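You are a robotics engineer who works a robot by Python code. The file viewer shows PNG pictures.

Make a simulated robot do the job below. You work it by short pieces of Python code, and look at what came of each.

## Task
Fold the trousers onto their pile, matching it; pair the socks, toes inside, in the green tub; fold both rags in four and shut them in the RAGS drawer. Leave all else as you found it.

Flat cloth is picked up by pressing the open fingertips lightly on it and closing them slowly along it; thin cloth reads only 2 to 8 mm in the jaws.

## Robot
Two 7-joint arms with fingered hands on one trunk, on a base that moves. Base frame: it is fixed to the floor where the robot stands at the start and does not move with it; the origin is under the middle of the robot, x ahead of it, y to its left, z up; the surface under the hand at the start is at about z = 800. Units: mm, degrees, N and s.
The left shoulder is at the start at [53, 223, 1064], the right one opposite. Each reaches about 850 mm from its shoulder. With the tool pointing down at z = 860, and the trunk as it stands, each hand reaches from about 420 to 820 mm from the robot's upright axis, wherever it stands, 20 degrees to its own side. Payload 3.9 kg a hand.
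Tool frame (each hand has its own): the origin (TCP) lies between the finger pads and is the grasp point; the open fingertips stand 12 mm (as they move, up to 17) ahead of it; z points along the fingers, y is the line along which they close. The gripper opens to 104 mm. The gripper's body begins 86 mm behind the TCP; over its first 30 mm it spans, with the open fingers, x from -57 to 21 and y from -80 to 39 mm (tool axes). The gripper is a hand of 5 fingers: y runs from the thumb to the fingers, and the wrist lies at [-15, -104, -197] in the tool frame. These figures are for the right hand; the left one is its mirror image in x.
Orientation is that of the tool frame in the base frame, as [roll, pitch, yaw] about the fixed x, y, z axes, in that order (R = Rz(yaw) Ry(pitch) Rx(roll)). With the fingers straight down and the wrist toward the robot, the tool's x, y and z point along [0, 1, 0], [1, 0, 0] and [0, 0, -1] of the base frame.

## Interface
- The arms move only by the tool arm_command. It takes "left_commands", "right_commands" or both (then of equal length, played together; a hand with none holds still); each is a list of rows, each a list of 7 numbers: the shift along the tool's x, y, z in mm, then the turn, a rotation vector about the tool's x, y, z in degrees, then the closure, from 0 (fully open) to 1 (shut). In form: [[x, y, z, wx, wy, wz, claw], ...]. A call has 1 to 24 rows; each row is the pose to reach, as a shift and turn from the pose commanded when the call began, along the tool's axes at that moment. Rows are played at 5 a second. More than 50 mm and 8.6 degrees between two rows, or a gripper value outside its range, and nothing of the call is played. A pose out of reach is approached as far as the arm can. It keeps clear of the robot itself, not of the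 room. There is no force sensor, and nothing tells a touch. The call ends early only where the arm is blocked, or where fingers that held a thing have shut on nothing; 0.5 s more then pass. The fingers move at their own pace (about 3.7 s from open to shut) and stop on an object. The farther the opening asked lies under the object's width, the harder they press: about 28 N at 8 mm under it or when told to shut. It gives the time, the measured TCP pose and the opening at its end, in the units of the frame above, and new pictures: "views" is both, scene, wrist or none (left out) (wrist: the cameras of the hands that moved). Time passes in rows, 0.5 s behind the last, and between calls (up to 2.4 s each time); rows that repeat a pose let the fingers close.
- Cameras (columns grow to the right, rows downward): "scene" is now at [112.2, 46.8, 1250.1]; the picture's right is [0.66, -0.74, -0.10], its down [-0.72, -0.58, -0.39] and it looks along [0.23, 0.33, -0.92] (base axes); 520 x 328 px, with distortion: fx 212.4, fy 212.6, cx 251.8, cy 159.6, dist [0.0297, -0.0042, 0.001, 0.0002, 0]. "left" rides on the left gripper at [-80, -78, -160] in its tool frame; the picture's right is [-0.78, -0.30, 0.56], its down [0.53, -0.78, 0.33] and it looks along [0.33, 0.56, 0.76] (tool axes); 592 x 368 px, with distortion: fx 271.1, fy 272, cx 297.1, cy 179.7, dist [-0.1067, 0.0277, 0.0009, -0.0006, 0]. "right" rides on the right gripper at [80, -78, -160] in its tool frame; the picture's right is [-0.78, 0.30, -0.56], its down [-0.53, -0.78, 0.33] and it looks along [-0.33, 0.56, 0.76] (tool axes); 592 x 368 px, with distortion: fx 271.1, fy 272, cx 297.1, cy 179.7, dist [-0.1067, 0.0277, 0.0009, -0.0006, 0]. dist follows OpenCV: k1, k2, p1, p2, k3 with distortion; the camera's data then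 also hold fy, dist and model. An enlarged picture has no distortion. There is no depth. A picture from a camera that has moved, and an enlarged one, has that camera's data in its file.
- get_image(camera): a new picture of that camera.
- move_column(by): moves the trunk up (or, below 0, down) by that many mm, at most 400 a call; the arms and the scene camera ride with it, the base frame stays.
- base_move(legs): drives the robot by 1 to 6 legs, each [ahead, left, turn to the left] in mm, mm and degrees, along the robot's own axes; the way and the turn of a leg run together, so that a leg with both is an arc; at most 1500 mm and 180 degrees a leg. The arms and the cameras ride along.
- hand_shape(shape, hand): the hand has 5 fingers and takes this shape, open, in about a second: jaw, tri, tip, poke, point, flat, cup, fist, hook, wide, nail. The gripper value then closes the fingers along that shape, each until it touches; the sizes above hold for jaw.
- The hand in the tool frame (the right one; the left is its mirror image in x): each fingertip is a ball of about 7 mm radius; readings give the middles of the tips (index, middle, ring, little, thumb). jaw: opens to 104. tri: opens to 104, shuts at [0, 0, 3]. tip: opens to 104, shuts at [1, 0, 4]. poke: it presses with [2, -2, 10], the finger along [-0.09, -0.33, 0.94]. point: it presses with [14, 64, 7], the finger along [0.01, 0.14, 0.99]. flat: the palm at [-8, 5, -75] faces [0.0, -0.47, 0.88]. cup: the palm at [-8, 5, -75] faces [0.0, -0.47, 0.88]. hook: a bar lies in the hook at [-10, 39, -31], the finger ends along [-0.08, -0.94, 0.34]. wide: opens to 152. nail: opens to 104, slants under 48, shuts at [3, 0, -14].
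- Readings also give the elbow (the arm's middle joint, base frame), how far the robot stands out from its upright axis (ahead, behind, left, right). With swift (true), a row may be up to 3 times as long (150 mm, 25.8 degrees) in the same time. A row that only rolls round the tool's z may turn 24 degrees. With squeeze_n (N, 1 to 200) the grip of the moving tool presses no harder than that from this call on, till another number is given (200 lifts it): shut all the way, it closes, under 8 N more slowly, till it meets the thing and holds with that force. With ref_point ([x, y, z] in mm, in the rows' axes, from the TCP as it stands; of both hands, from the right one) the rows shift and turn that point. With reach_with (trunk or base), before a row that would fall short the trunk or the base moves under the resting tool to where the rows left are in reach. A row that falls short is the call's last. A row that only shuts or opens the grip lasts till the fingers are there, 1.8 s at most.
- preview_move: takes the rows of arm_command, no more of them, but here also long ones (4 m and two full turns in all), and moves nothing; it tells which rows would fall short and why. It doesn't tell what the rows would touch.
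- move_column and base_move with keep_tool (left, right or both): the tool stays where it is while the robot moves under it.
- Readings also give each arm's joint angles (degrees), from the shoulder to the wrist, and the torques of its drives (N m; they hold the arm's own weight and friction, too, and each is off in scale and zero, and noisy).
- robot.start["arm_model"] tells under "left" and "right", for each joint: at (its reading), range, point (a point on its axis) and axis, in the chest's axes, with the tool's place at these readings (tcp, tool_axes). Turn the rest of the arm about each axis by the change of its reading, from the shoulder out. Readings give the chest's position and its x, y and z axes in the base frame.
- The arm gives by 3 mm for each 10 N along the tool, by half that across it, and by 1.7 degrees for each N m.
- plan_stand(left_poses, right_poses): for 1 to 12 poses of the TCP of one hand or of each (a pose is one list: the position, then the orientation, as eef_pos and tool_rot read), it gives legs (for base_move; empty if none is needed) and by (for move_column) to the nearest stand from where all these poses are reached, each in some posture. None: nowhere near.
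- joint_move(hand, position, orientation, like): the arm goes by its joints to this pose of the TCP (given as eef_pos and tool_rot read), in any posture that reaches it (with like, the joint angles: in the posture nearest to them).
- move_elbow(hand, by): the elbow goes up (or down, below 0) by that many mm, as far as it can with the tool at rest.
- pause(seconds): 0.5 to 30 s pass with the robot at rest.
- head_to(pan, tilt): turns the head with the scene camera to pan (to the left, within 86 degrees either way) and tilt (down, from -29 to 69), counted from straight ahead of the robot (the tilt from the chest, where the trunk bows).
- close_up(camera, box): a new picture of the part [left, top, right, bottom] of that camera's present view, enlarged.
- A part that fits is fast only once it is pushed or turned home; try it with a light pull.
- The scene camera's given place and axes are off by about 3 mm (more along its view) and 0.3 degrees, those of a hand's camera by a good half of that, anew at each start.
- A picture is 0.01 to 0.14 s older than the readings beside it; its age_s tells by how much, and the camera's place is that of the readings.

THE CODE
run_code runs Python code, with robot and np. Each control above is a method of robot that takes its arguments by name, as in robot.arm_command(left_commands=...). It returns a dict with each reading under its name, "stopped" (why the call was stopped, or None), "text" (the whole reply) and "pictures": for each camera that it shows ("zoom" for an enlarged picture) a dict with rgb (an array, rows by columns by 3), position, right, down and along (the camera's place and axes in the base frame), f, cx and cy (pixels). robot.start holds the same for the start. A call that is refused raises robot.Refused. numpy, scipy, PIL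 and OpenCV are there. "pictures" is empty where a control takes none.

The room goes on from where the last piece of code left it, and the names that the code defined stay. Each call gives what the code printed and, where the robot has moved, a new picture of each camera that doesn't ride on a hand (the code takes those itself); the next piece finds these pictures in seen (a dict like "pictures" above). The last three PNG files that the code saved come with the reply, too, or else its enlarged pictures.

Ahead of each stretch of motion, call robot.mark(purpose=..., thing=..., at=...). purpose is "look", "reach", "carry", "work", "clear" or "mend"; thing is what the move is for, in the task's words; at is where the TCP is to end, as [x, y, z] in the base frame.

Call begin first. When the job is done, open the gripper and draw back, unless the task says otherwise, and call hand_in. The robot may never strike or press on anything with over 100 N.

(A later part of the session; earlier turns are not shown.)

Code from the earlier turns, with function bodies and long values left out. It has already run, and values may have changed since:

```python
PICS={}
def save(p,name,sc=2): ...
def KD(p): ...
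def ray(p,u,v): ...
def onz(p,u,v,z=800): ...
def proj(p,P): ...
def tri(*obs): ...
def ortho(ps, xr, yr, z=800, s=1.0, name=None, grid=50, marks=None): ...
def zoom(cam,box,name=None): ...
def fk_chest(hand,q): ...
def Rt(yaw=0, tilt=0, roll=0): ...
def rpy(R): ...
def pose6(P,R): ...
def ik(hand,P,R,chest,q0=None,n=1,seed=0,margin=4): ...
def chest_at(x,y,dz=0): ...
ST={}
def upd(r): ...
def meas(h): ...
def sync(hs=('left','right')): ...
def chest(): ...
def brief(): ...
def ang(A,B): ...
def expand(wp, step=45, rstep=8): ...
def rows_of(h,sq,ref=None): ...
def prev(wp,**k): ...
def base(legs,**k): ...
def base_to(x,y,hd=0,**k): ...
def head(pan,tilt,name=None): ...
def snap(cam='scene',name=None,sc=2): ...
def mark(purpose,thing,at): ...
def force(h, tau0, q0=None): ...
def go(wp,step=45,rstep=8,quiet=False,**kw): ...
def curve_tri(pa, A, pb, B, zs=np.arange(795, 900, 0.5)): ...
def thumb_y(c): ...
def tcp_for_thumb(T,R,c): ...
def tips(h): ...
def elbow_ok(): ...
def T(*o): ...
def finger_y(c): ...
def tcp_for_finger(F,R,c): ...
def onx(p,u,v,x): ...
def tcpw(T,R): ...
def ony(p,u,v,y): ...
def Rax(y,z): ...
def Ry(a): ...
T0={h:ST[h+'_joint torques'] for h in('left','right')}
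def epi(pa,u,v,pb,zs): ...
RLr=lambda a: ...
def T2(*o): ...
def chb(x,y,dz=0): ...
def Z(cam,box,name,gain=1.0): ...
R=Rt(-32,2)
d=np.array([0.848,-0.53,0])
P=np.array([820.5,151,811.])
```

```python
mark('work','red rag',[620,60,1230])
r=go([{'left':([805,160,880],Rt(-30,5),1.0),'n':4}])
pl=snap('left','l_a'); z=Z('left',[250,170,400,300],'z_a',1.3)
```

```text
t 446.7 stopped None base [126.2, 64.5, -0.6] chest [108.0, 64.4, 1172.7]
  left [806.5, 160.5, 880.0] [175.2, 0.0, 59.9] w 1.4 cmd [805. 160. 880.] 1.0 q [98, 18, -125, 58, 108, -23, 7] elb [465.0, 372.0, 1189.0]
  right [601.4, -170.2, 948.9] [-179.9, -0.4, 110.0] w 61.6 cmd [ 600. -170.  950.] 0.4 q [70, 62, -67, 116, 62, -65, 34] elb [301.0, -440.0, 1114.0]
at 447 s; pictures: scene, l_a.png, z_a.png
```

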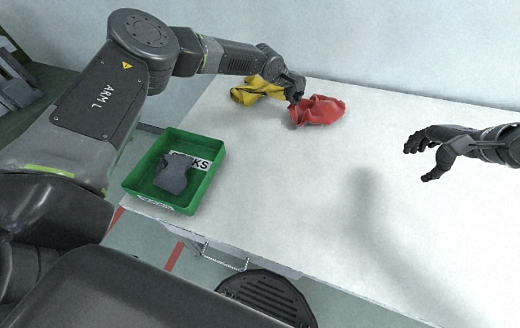

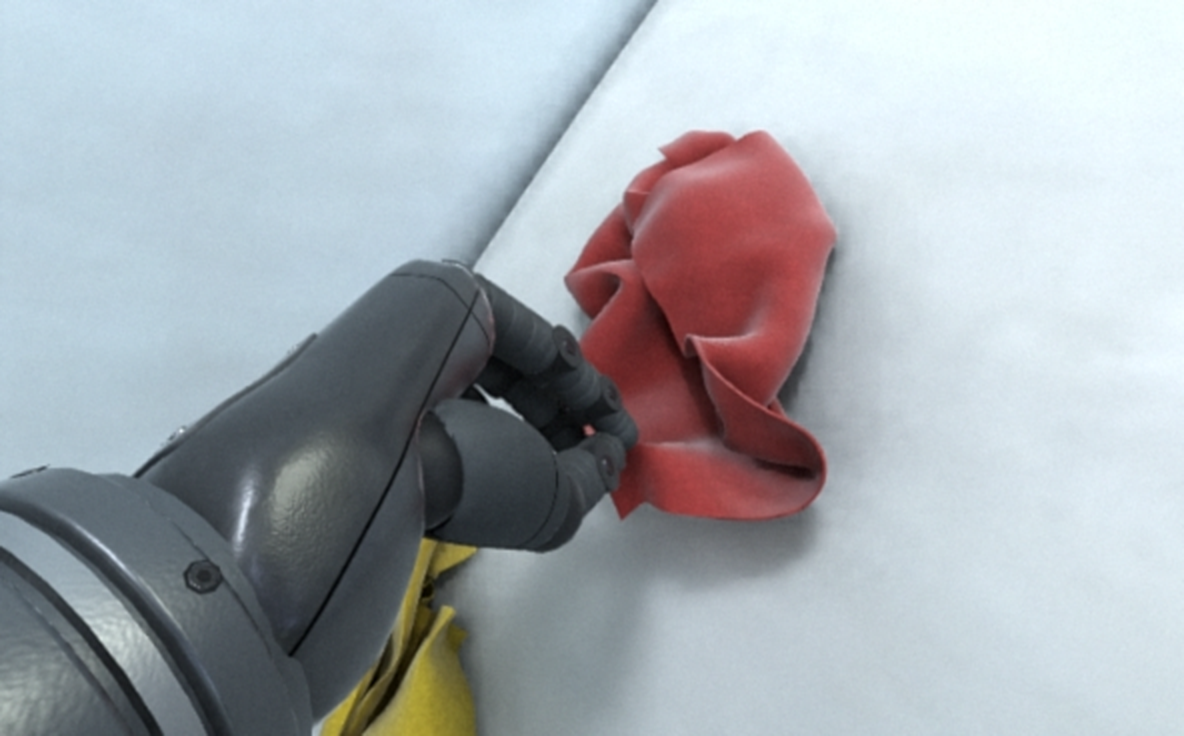

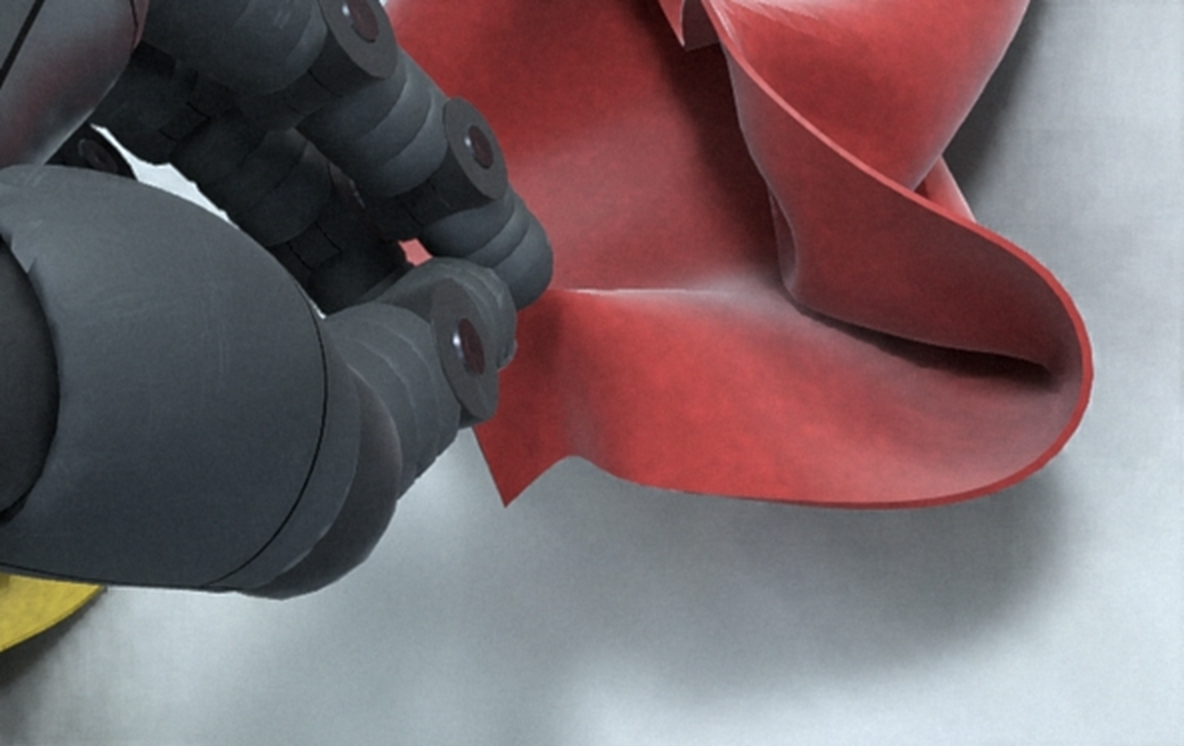

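```python
wp=[{'left':([790,130,1020],Rt(-28,10),1.0)},{'left':([720,90,1160],Rt(-20,20),1.0)},{'left':([640,60,1240],Rt(-15,25),1.0)}]
r=prev(wp,step=32); print(r['text'][:60])
if 'every row' in r['text']:
    r=go(wp,step=32)
    ps=head(0,35,'s_a'); pl=snap('left','l_a'); pr=snap('right','r_a')
```

```text
15 rows: every row is in reach
left fingertips at the last pose, as now bent (base frame): [[648.0, 52.0, 1239.0], [652.0, 69.0, 1239.0], [651.0, 86.0, 1241.0], [652.0, 101.0, 1253.0], [644.0, 60.0, 1242.0]]
every row is in reach
left fingertips at the last pose, as n
t 450.1 stopped None base [126.2, 64.5, -0.6] chest [106.6, 64.0, 1171.9]
  left [641.0, 59.6, 1240.2] [155.5, -0.1, 74.9] w 1.4 cmd [ 640.   60. 1240.] 1.0 q [147, 21, -118, 104, 77, -50, 80] elb [337.0, 389.0, 1420.0]
  right [601.0, -170.5, 948.9] [-179.9, -0.4, 110.0] w 61.6 cmd [ 600. -170.  950.] 0.4 q [70, 62, -67, 116, 62, -65, 34] elb [302.0, -439.0, 1113.0]
at 454 s; pictures: scene, l_a.png, r_a.png
```

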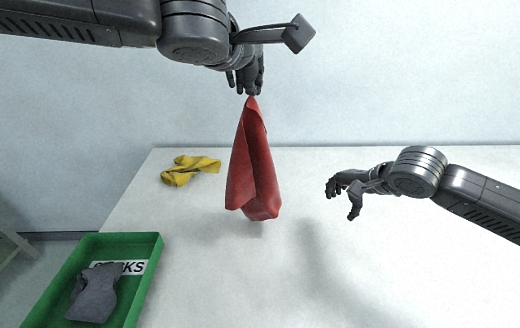

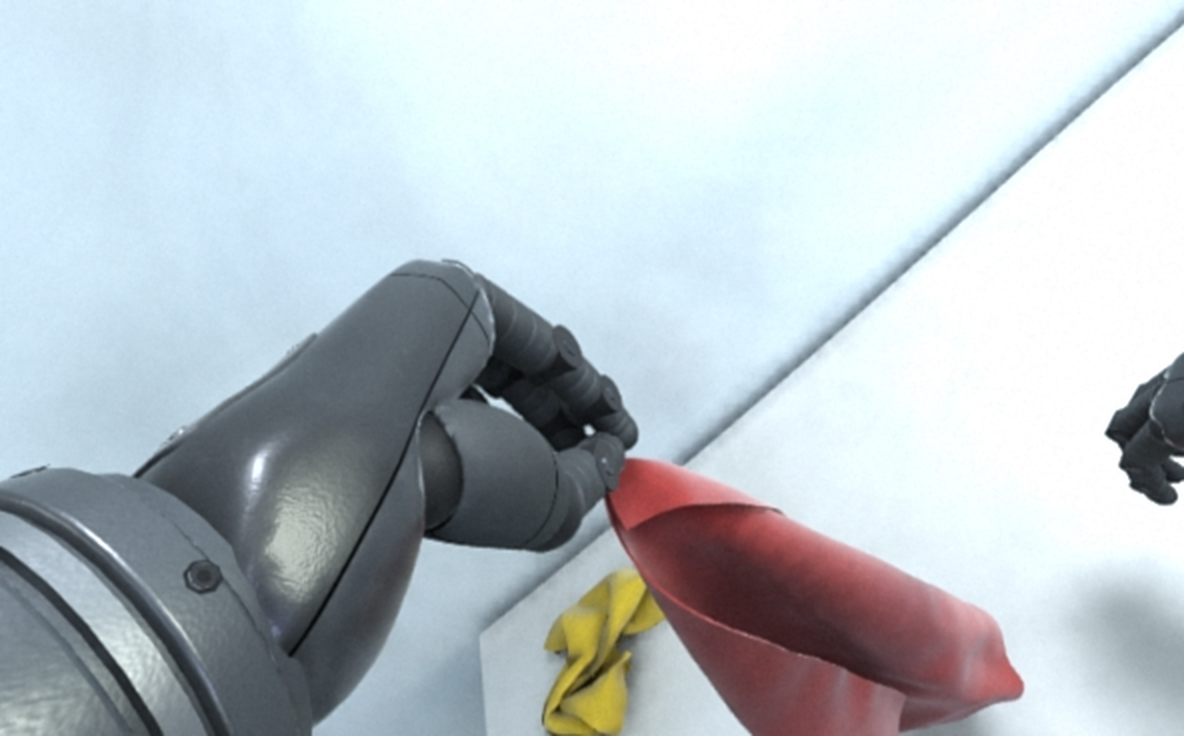

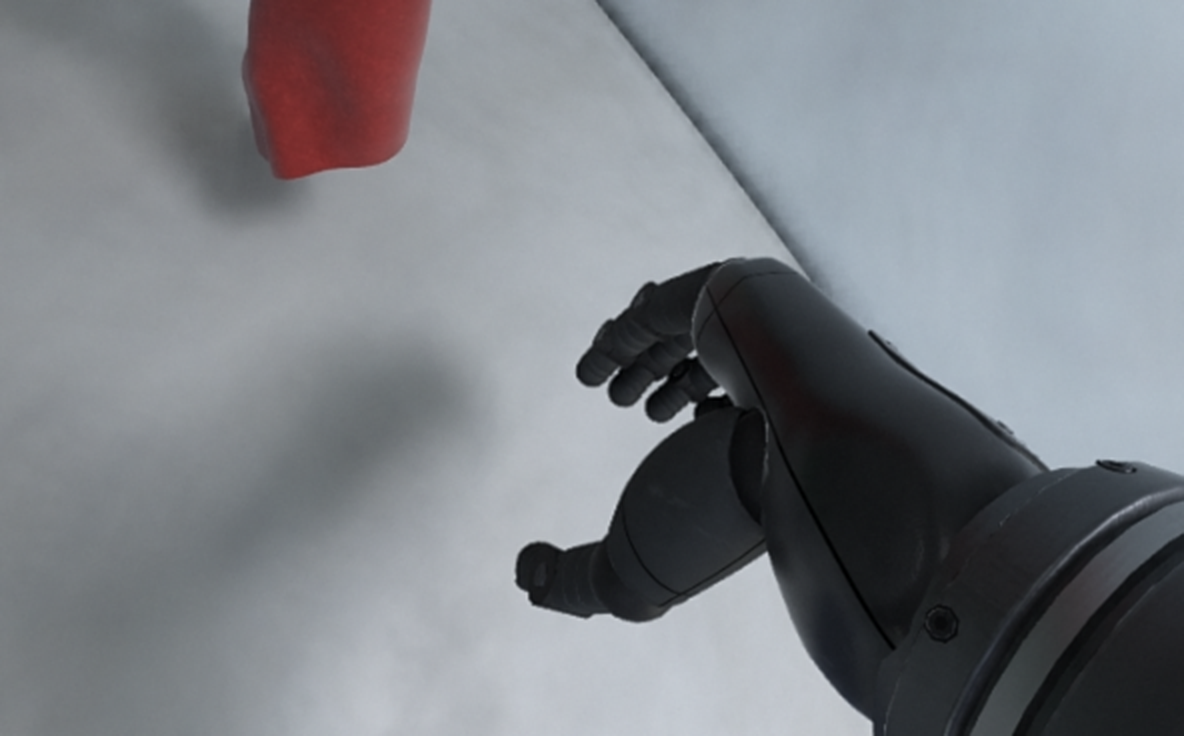

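```python
z1=Z('scene',[170,85,340,230],'z_a',1.2)
z2=Z('scene',[205,165,305,228],'z_b',1.3)
z3=Z('left',[290,215,530,368],'z_c',1.2)
```

```text
at 459 s; pictures: z_a.png, z_b.png, z_c.png
```

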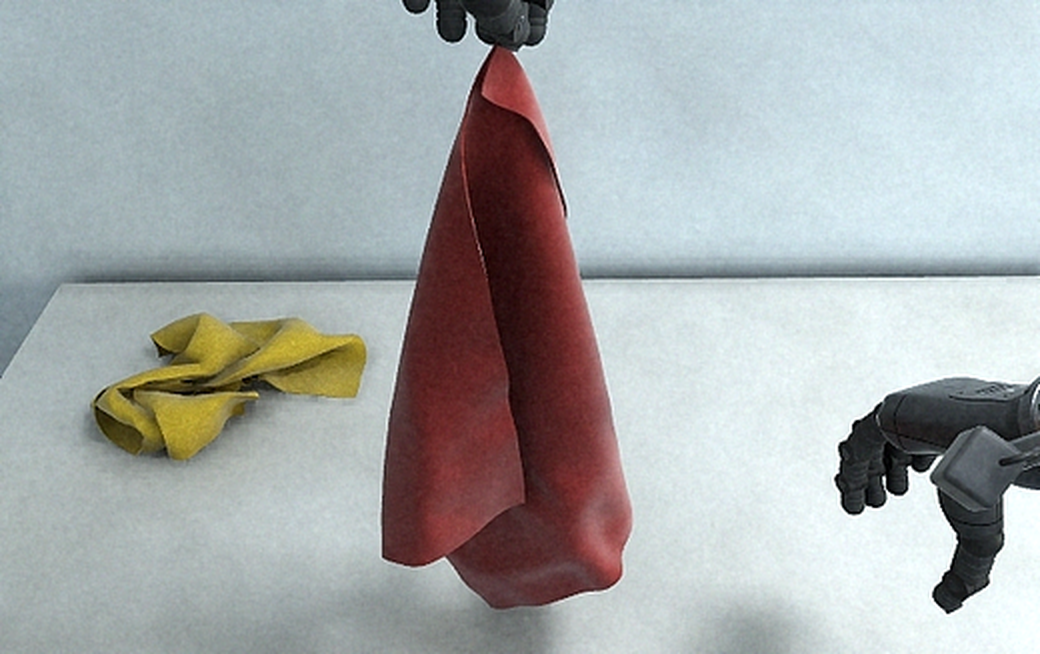

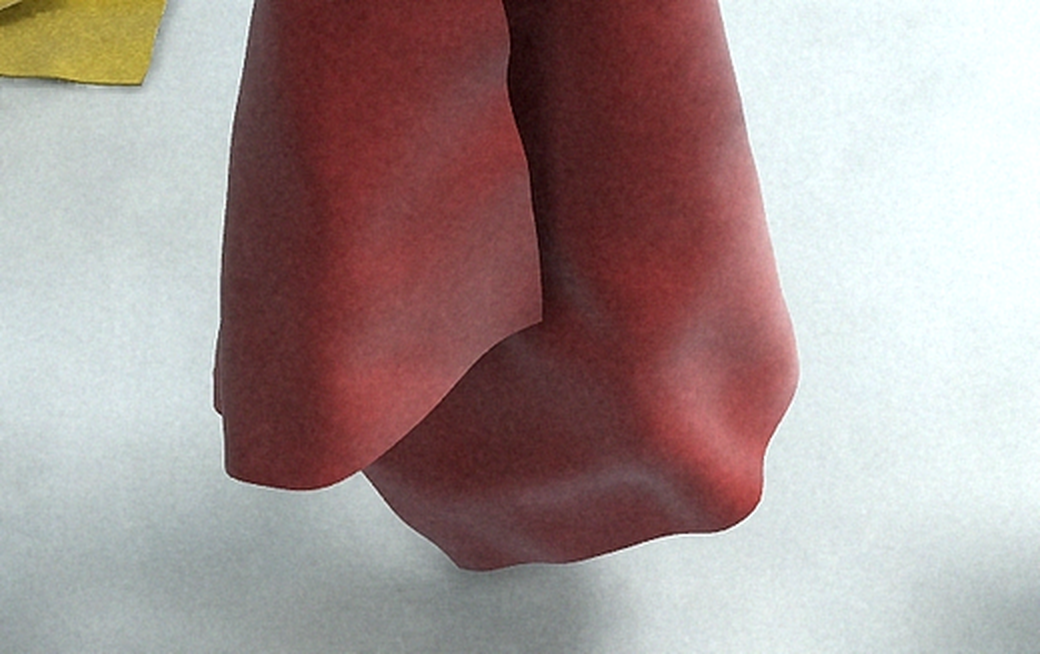

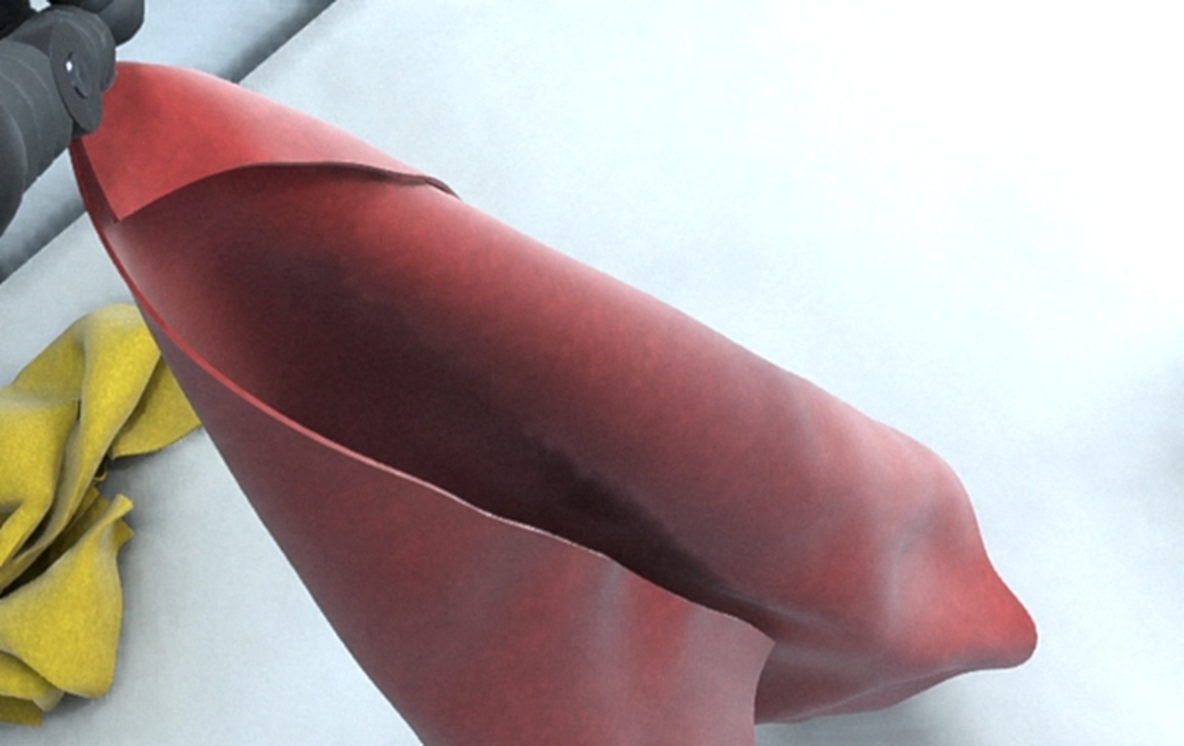

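```python
za,zb,zc=PICS['z_a'],PICS['z_b'],PICS['z_c']
print('D',T2((zb,541,321),(zc,774,641)))
print('Aflap',T2((za,483,93),(zc,118,220)))
print('kink',T2((zb,507,90),(zc,605,555)))
print('rollbottom',T2((zb,745,520),(zc,1030,655),(PICS['r_a'],285,179)))
print('D ray', [onz(zb,541/2,321/2,z) for z in (940,960,980,1000)])
print(za['position'], PICS['r_a']['position'], zc['position'])
for (u,v) in [(228,475),(300,490),(360,470),(440,405),(470,570)]:
    print((u,v),[onz(zb,u/2,v/2,z) for z in (900,930,960)])
```

```text
D (array([627.5,  47.3, 963.7]), [2.2, 2.2])
Aflap (array([ 623.4,   68.8, 1225.1]), [0.1, 0.1])
kink (array([ 628.6,   57.9, 1044.3]), [3.7, 3.7])
rollbottom (array([615.8,  -5.6, 892.9]), [6.8, 7.7, 3.2])
D ray [array([648.7,  44.2, 940. ]), array([630.1,  45. , 960. ]), array([611.6,  45.8, 980. ]), array([ 593. ,   46.6, 1000. ])]
[ 224.7   62.7 1396.1] [ 501.9 -123.  1109.5] [ 488.4   17.9 1352.7]
(228, 475) [array([628.6, 132.2, 900. ]), array([604.2, 128. , 930. ]), array([579.8, 123.8, 960. ])]
(300, 490) [array([623.2, 111.7, 900. ]), array([599.1, 108.7, 930. ]), array([575. , 105.7, 960. ])]
(360, 470) [array([630. ,  95.2, 900. ]), array([605.5,  93.2, 930. ]), array([581. ,  91.2, 960. ])]
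(440, 405) [array([653.5,  72.8, 900. ]), array([627.5,  72.2, 930. ]), array([601.6,  71.6, 960. ])]
(470, 570) [array([595.8,  64.3, 900. ]), array([573.4,  64.2, 930. ]), array([551. ,  64.1, 960. ])]
at 459 s; pictures: none, as the robot has not moved
```

```python
def Rh(phi,beta,hand='right'):
    p,b=np.radians(phi),np.radians(beta)
    z=np.array([np.sin(p)*np.cos(b),np.cos(p)*np.cos(b),-np.sin(b)]); x=np.array([np.sin(p)*np.sin(b),np.cos(p)*np.sin(b),np.cos(b)]); y=np.cross(z,x)
    R=np.column_stack([x,y,z])
    if hand=='left':
        M=np.diag([1,-1,1]); R=M@R@np.diag([-1,1,1])
    return R
print(np.round(Rh(0,90),2), np.round(Rt(0),2))
q0=np.array(ST['right_joint angles'])
for phi,beta in [(30,0),(45,0),(45,15),(60,10)]:
    print(phi,beta,ik('right',[630,55,975],Rh(phi,beta),chest(),q0=q0))
wp=[{'right':([575,-25,985],Rh(40,10),0.65)}]
r=prev(wp); print(r['text'])
```

```text
[[ 0.  1.  0.]
 [ 1. -0.  0.]
 [ 0.  0. -1.]] [[ 0.  1.  0.]
 [ 1.  0.  0.]
 [ 0.  0. -1.]]
30 0 (0.0059754589212190415, array([  9.3,  10.2, -27.9, 114. ,  -7.6, -26.4, 108.9]))
45 0 (0.005835831405509269, array([  5.3,   0.8, -31. , 114.2, -41.8, -34.6, 128.5]))
45 15 (0.0011343230923247817, array([ 30.5,  20.9, -55.4, 119.4, -27. , -69.3, 138.5]))
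60 10 (0.0024644906643177993, array([ 32.2,  13.6, -62.9, 113.4, -43.5, -84. , 150.3]))
13 rows: every row is in reach
right fingertips at the last pose, as now bent (base frame): [[608.0, -45.0, 990.0], [606.0, -47.0, 973.0], [603.0, -53.0, 957.0], [595.0, -66.0, 945.0], [548.0, 3.0, 984.0]]
every row is in reach
right fingertips at the last pose, as now bent (base frame): [[608.0, -45.0, 990.0], [606.0, -47.0, 973.0], [603.0, -53.0, 957.0], [595.0, -66.0, 945.0], [548.0, 3.0, 984.0]]
at 460 s; pictures: scene
```

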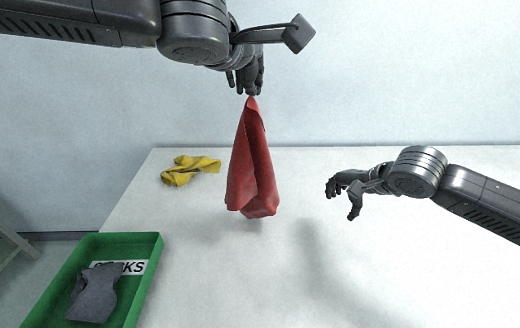

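```python
mark('reach','red rag',[630,58,975])
wp=[{'right':([572,-30,985],Rh(40,10),0.65)}]
r=go(wp)
pr=snap('right','r_a'); z2=Z('scene',[205,165,305,228],'z_b',1.3); z3=Z('left',[290,215,530,368],'z_c',1.2)
```

```text
t 462.7 stopped None base [126.2, 64.5, -0.7] chest [106.2, 65.1, 1172.1]
  left [640.6, 60.4, 1240.1] [155.4, -0.1, 74.8] w 1.4 cmd [ 640.   60. 1240.] 1.0 q [147, 21, -118, 104, 76, -50, 80] elb [338.0, 389.0, 1420.0]
  right [572.4, -29.9, 985.3] [180.0, -80.0, 49.8] w 36.8 cmd [572. -30. 985.] 0.65 q [13, 39, -42, 135, -24, -54, 142] elb [206.0, -355.0, 916.0]
at 463 s; pictures: scene, r_a.png, z_b.png, z_c.png
```

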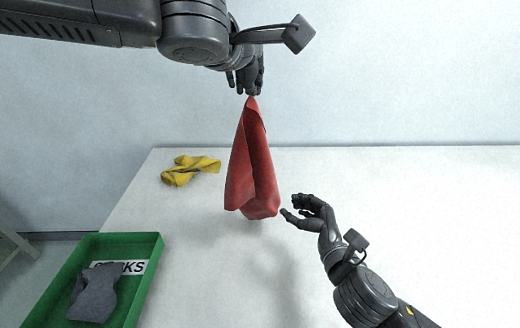

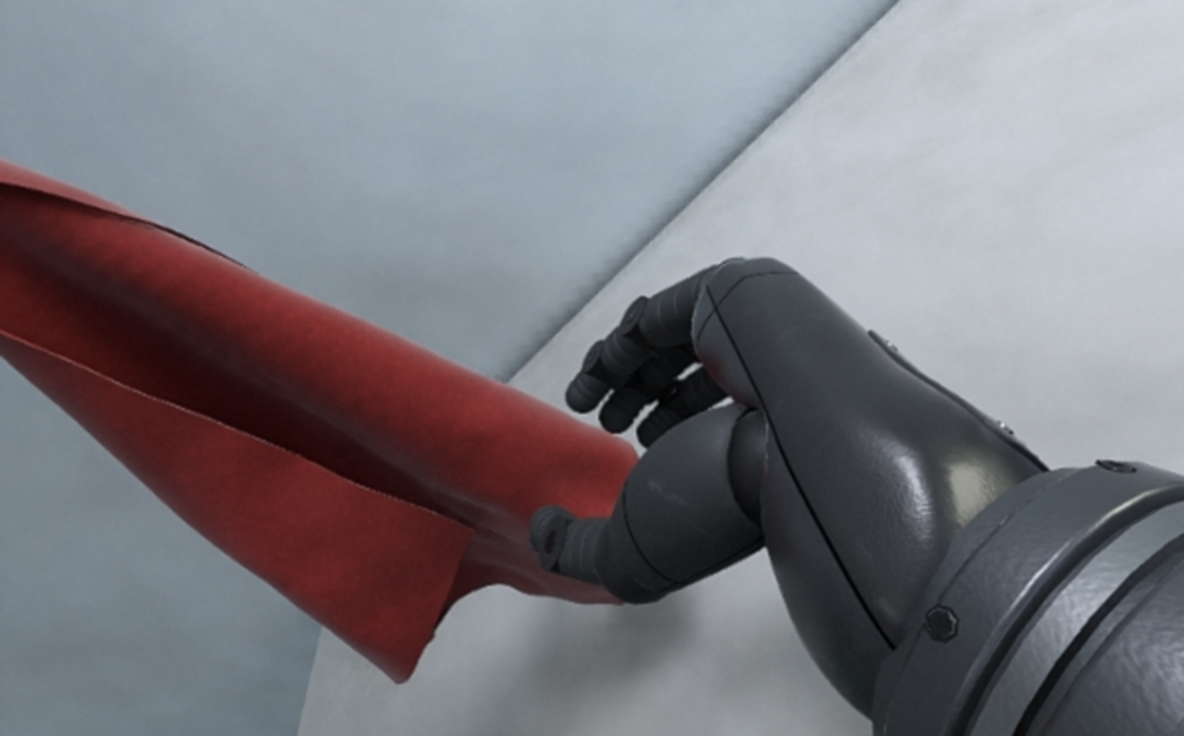

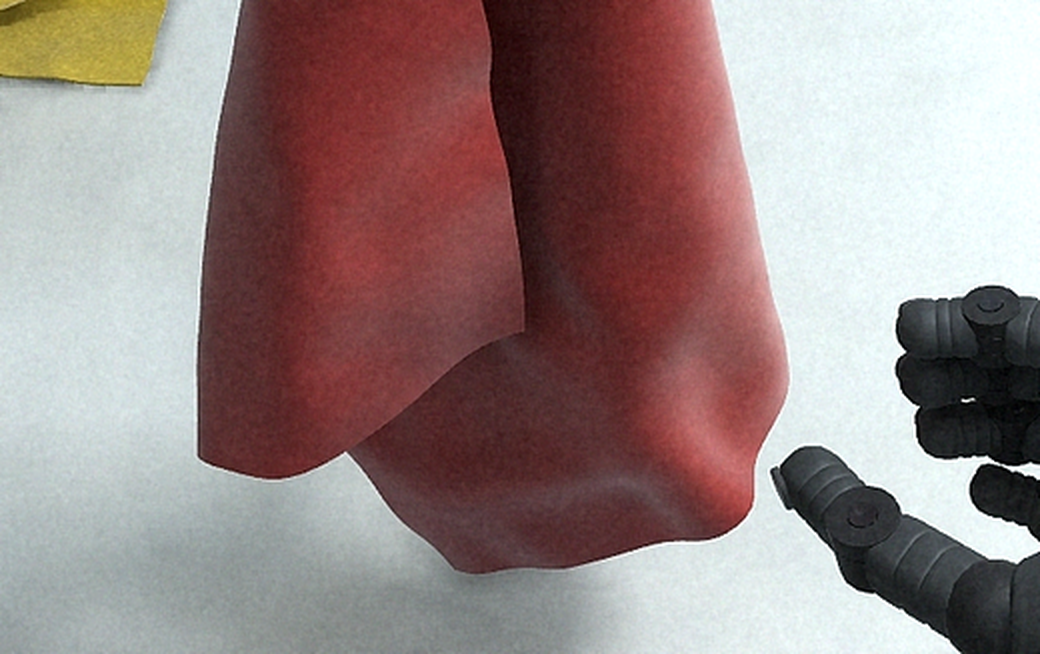

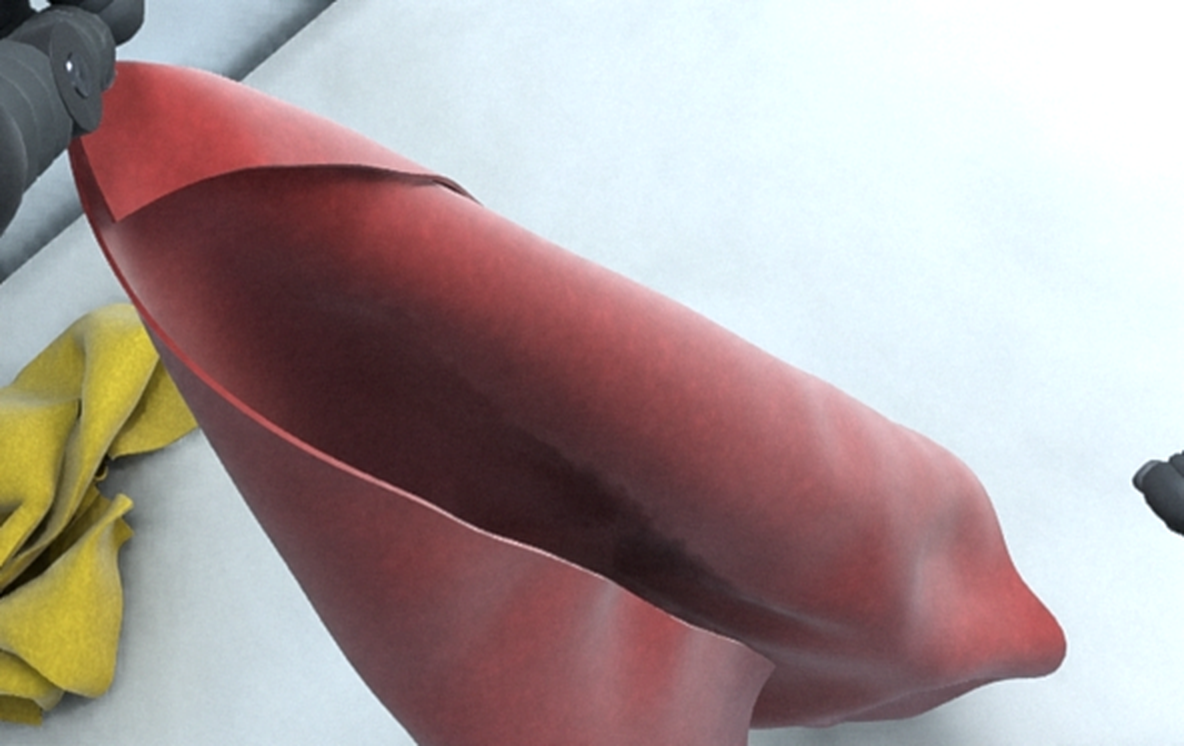

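```python
zr=Z('right',[130,170,350,350],'z_r',1.7); zb=Z('scene',[205,165,305,228],'z_b',1.3); zc=Z('left',[290,215,530,368],'z_c',1.2)
print(zr['rgb'].shape)
```

```text
(373, 592, 3)
at 463 s; pictures: z_r.png, z_b.png, z_c.png
```

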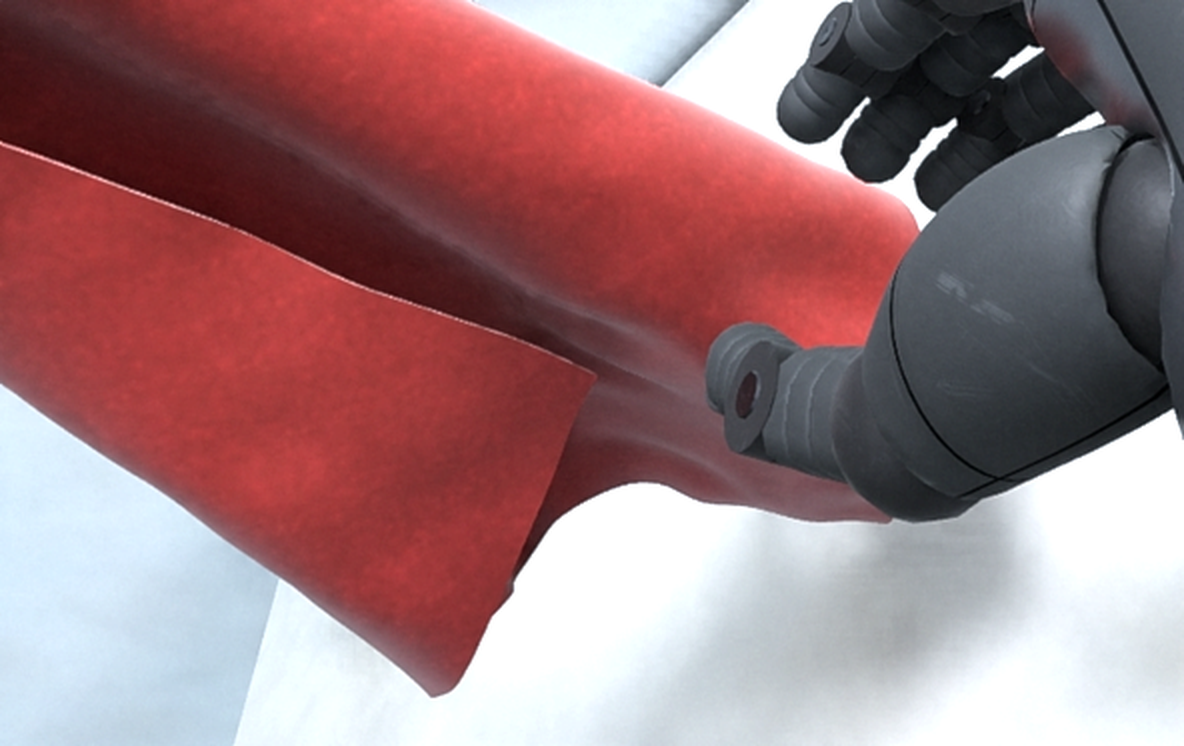

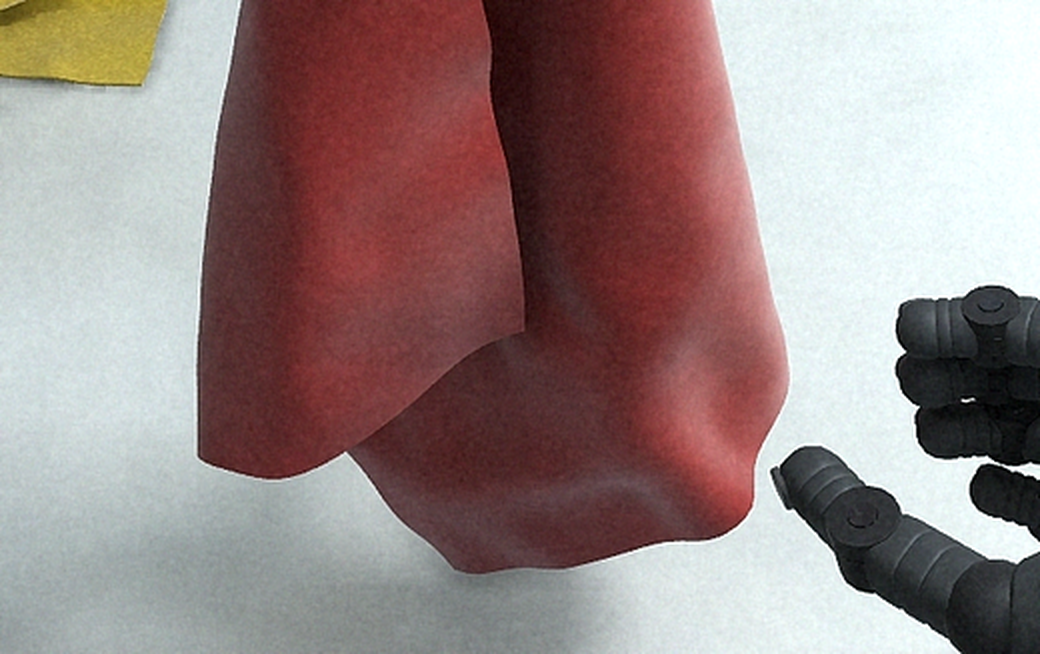

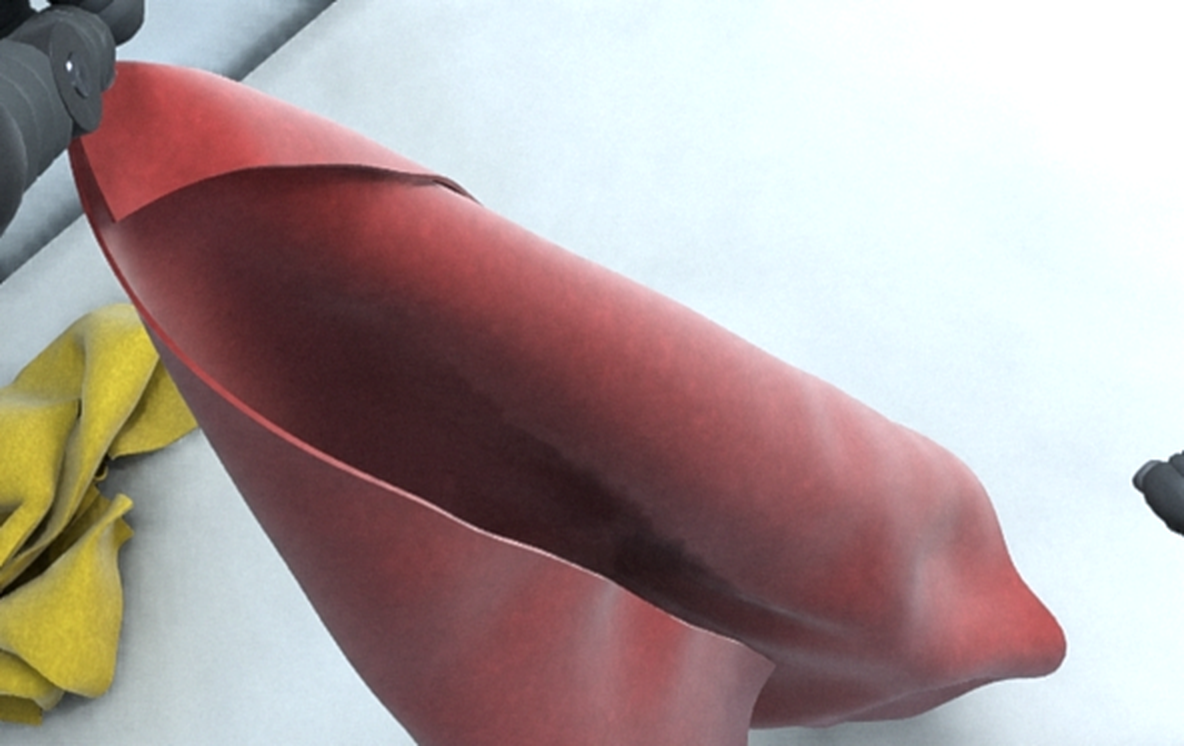

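```python
print('D',T2((zb,524,330),(zc,774,662),(zr,597,376)), T2((zb,524,330),(zr,597,376)))
print('leftbottom',T2((zb,275,479),(zr,437,697)))
def sect(p,pts,z):
    # silhouette polyline -> tangent line in plane z
    out=[onz(p,u/2,v/2,z)[:2] for u,v in pts]
    return np.round(out,0)
for z in (975,):
    print('scene right sil',sect(zb,[(715,0),(745,180),(770,300)],z))
    print('scene edge',sect(zb,[(490,50),(510,180),(524,330)],z))
    print('scene left sil',sect(zb,[(240,0),(210,180),(198,400)],z))
    print('right sil R',sect(zr,[(470,0),(660,85),(780,140),(880,185)],z))
    print('right edge',sect(zr,[(240,230),(400,298),(597,376)],z))
    print('right sil L',sect(zr,[(0,385),(160,487),(280,578),(430,692)],z))
    print('left sil R',sect(zc,[(600,262),(800,370),(950,455)],z))
# bottom edge of flap
for (u,v) in [(470,355),(420,398),(345,452)]:
    for zz in (930,940,950,960): 
        X=onz(zb,u/2,v/2,zz); print((u,v),X,np.array(proj(zr,X))*2)
```

```text
D (array([624.2,  51.9, 961.7]), [2.1, 1.4, 1.5]) (array([622. ,  50.6, 963.2]), [1.5, 1.5])
leftbottom (array([580.1, 113.1, 955.9]), [1.1, 1.1])
scene right sil [[747. -11.]
 [668. -12.]
 [623. -14.]]
scene edge [[724.  58.]
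 [668.  53.]
 [613.  50.]]
scene left sil [[748. 133.]
 [669. 136.]
 [591. 131.]]
right sil R [[955. 128.]
 [694.   7.]
 [622. -25.]
 [583. -43.]]
right edge [[974. 334.]
 [719. 132.]
 [601.  37.]]
right sil L [[1250.  803.]
 [ 755.  285.]
 [ 634.  163.]
 [ 559.   86.]]
left sil R [[729.  17.]
 [668.  -4.]
 [633. -15.]]
(470, 355) [645.4  64.3 930. ] [652.3 392.4]
(470, 355) [636.3  64.2 940. ] [626.8 401.1]
(470, 355) [627.3  64.2 950. ] [599.  410.5]
(470, 355) [618.2  64.2 960. ] [568.6 420.9]
(420, 398) [629.9  78.  930. ] [621.2 465.7]
(420, 398) [621.2  77.7 940. ] [594.  476.4]
(420, 398) [612.5  77.4 950. ] [564.3 488. ]
(420, 398) [603.8  77.  960. ] [531.7 500.8]
(345, 452) [611.4  97.8 930. ] [572.1 568.9]
(345, 452) [603.1  97.  940. ] [542.4 582.5]
(345, 452) [594.8  96.3 950. ] [510.  597.4]
(345, 452) [586.4  95.5 960. ] [474.2 613.8]
at 463 s; pictures: none, as the robot has not moved
```

```python
R=Rh(27,5)
wp=[{'right':([570,30,980],Rh(35,7),0.5),'n':3},{'right':([608,48,978],Rh(32,5),0.5),'n':3},{'right':([608,76,978],R,0.5),'n':3}]
r=prev(wp); print(r['text'][:40])
r=go(wp)
zr=Z('right',[150,140,390,330],'z_r',1.7); zb=Z('scene',[205,165,305,228],'z_b',1.3); zc=Z('left',[350,250,530,368],'z_c',1.2)
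```

```text
9 rows: every row is in reach
right fingertips at the last pose, as now bent (base frame): [[633.0, 69.0, 983.0], [633.0, 67.0, 966.0], [631.0, 63.0, 951.0], [626.0, 50.0, 937.0], [587.0, 91.0, 977.0]]
every row is in reach
right fingertips a
t 465.2 stopped None base [126.2, 64.5, -0.6] chest [106.7, 65.3, 1172.8]
  left [641.4, 60.7, 1240.0] [155.4, -0.1, 74.9] w 1.4 cmd [ 640.   60. 1240.] 1.0 q [147, 21, -118, 104, 76, -50, 80] elb [338.0, 389.0, 1420.0]
  right [609.2, 76.9, 977.3] [-178.8, -85.2, 61.7] w 51.1 cmd [608.  76. 978.] 0.5 q [24, 27, -50, 118, -23, -40, 142] elb [265.0, -296.0, 900.0]
at 469 s; pictures: scene, z_r.png, z_b.png, z_c.png
```

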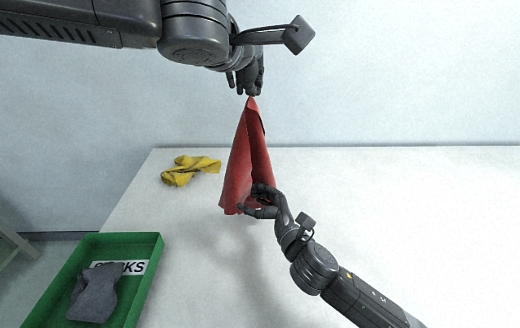

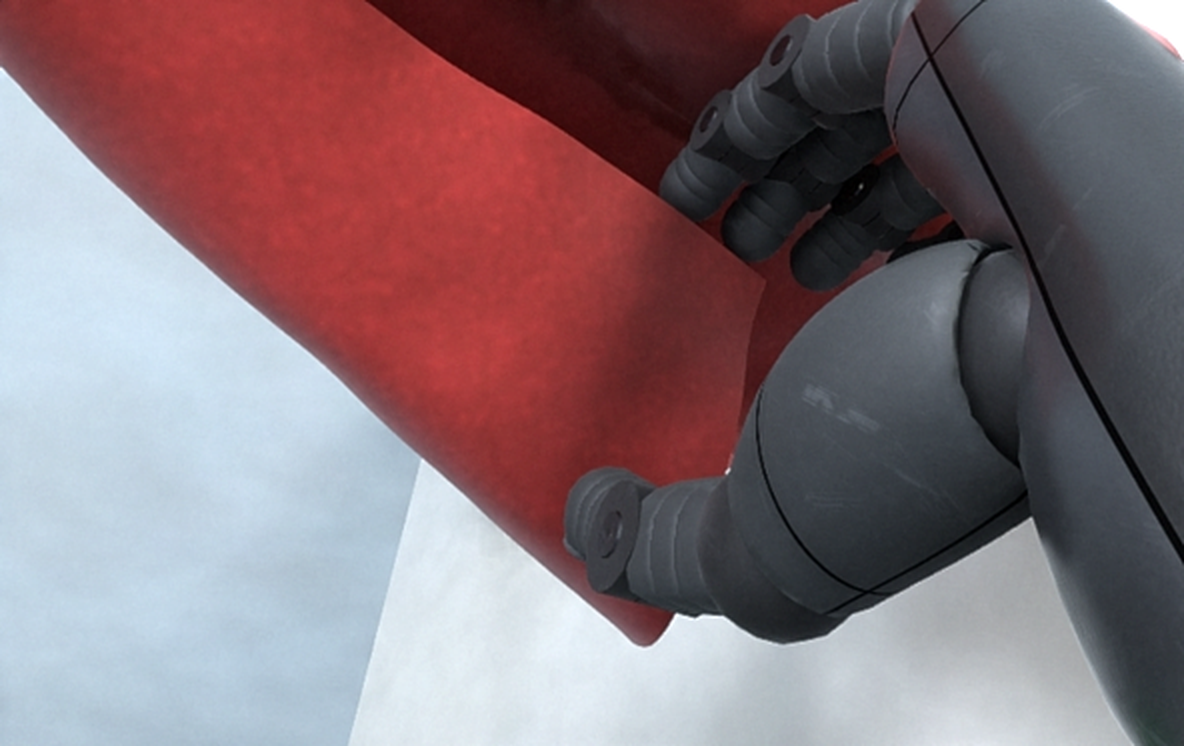

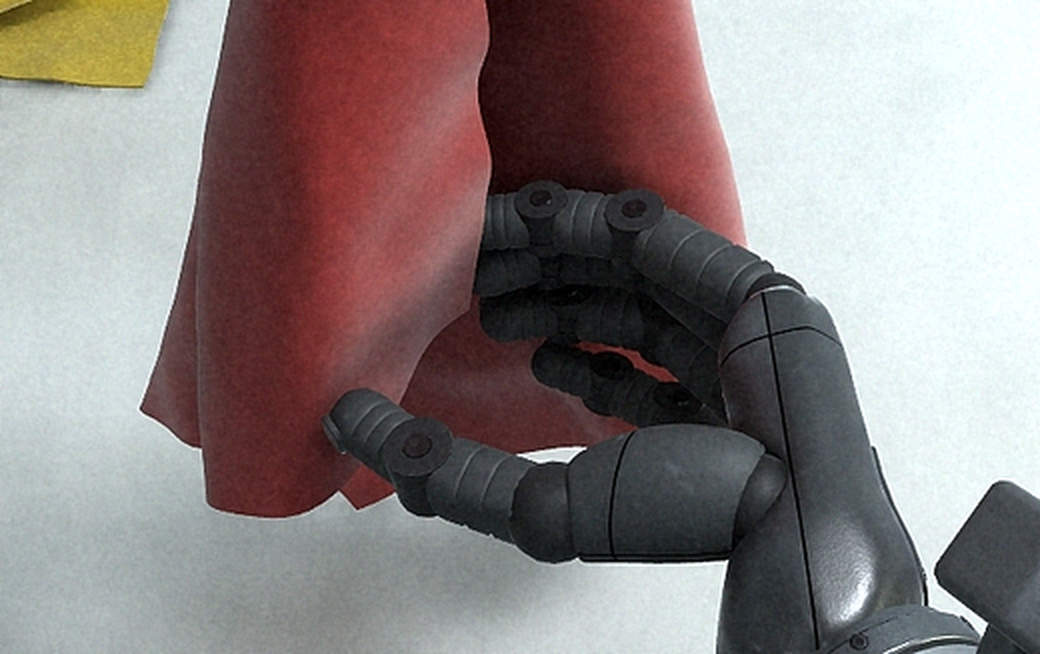

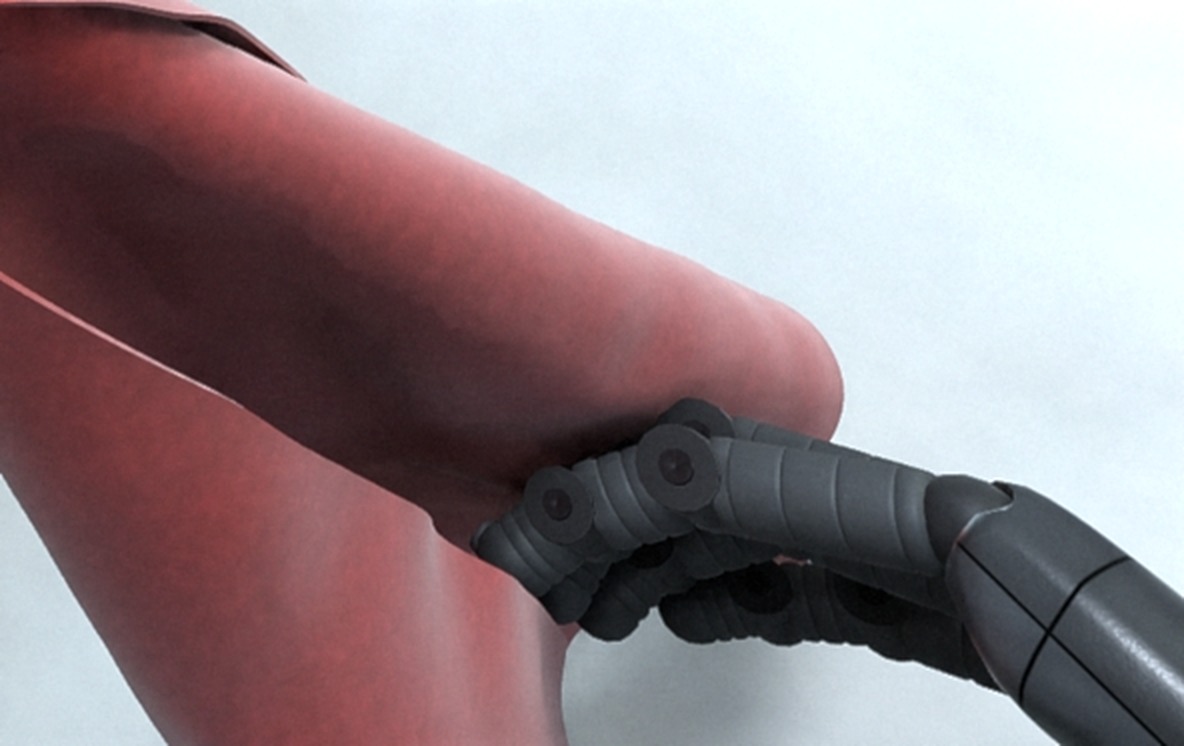

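```python
print(T2((zb,472,304),(zr,765,281)), tips('right'))
R=Rh(8,5)
wp=[{'right':([613,80,978],Rh(18,5),0.5),'n':2},{'right':([610,88,978],R,0.5),'n':2}]
r=go(wp)
zr=Z('right',[150,140,390,330],'z_r',1.7); zb=Z('scene',[205,165,305,228],'z_b',1.3); zc=Z('left',[350,250,530,368],'z_c',1.2)
```

```text
(array([630.2,  65.1, 964.7]), [2.2, 2.2]) [[641.2  66.1 983.3]
 [639.9  65.4 966. ]
 [638.9  61.5 949.8]
 [634.7  46.5 936.6]
 [580.9  94.8 976.7]]
t 473.0 stopped None base [126.2, 64.5, -0.6] chest [106.8, 65.0, 1172.8]
  left [641.4, 60.3, 1240.0] [155.5, -0.1, 74.9] w 1.4 cmd [ 640.   60. 1240.] 1.0 q [147, 21, -118, 104, 76, -50, 80] elb [338.0, 389.0, 1420.0]
  right [611.1, 88.3, 977.5] [-177.6, -85.3, 79.6] w 51.1 cmd [610.  88. 978.] 0.5 q [38, 37, -59, 110, -3, -17, 139] elb [309.0, -342.0, 957.0]
at 477 s; pictures: scene, z_r.png, z_b.png, z_c.png
```

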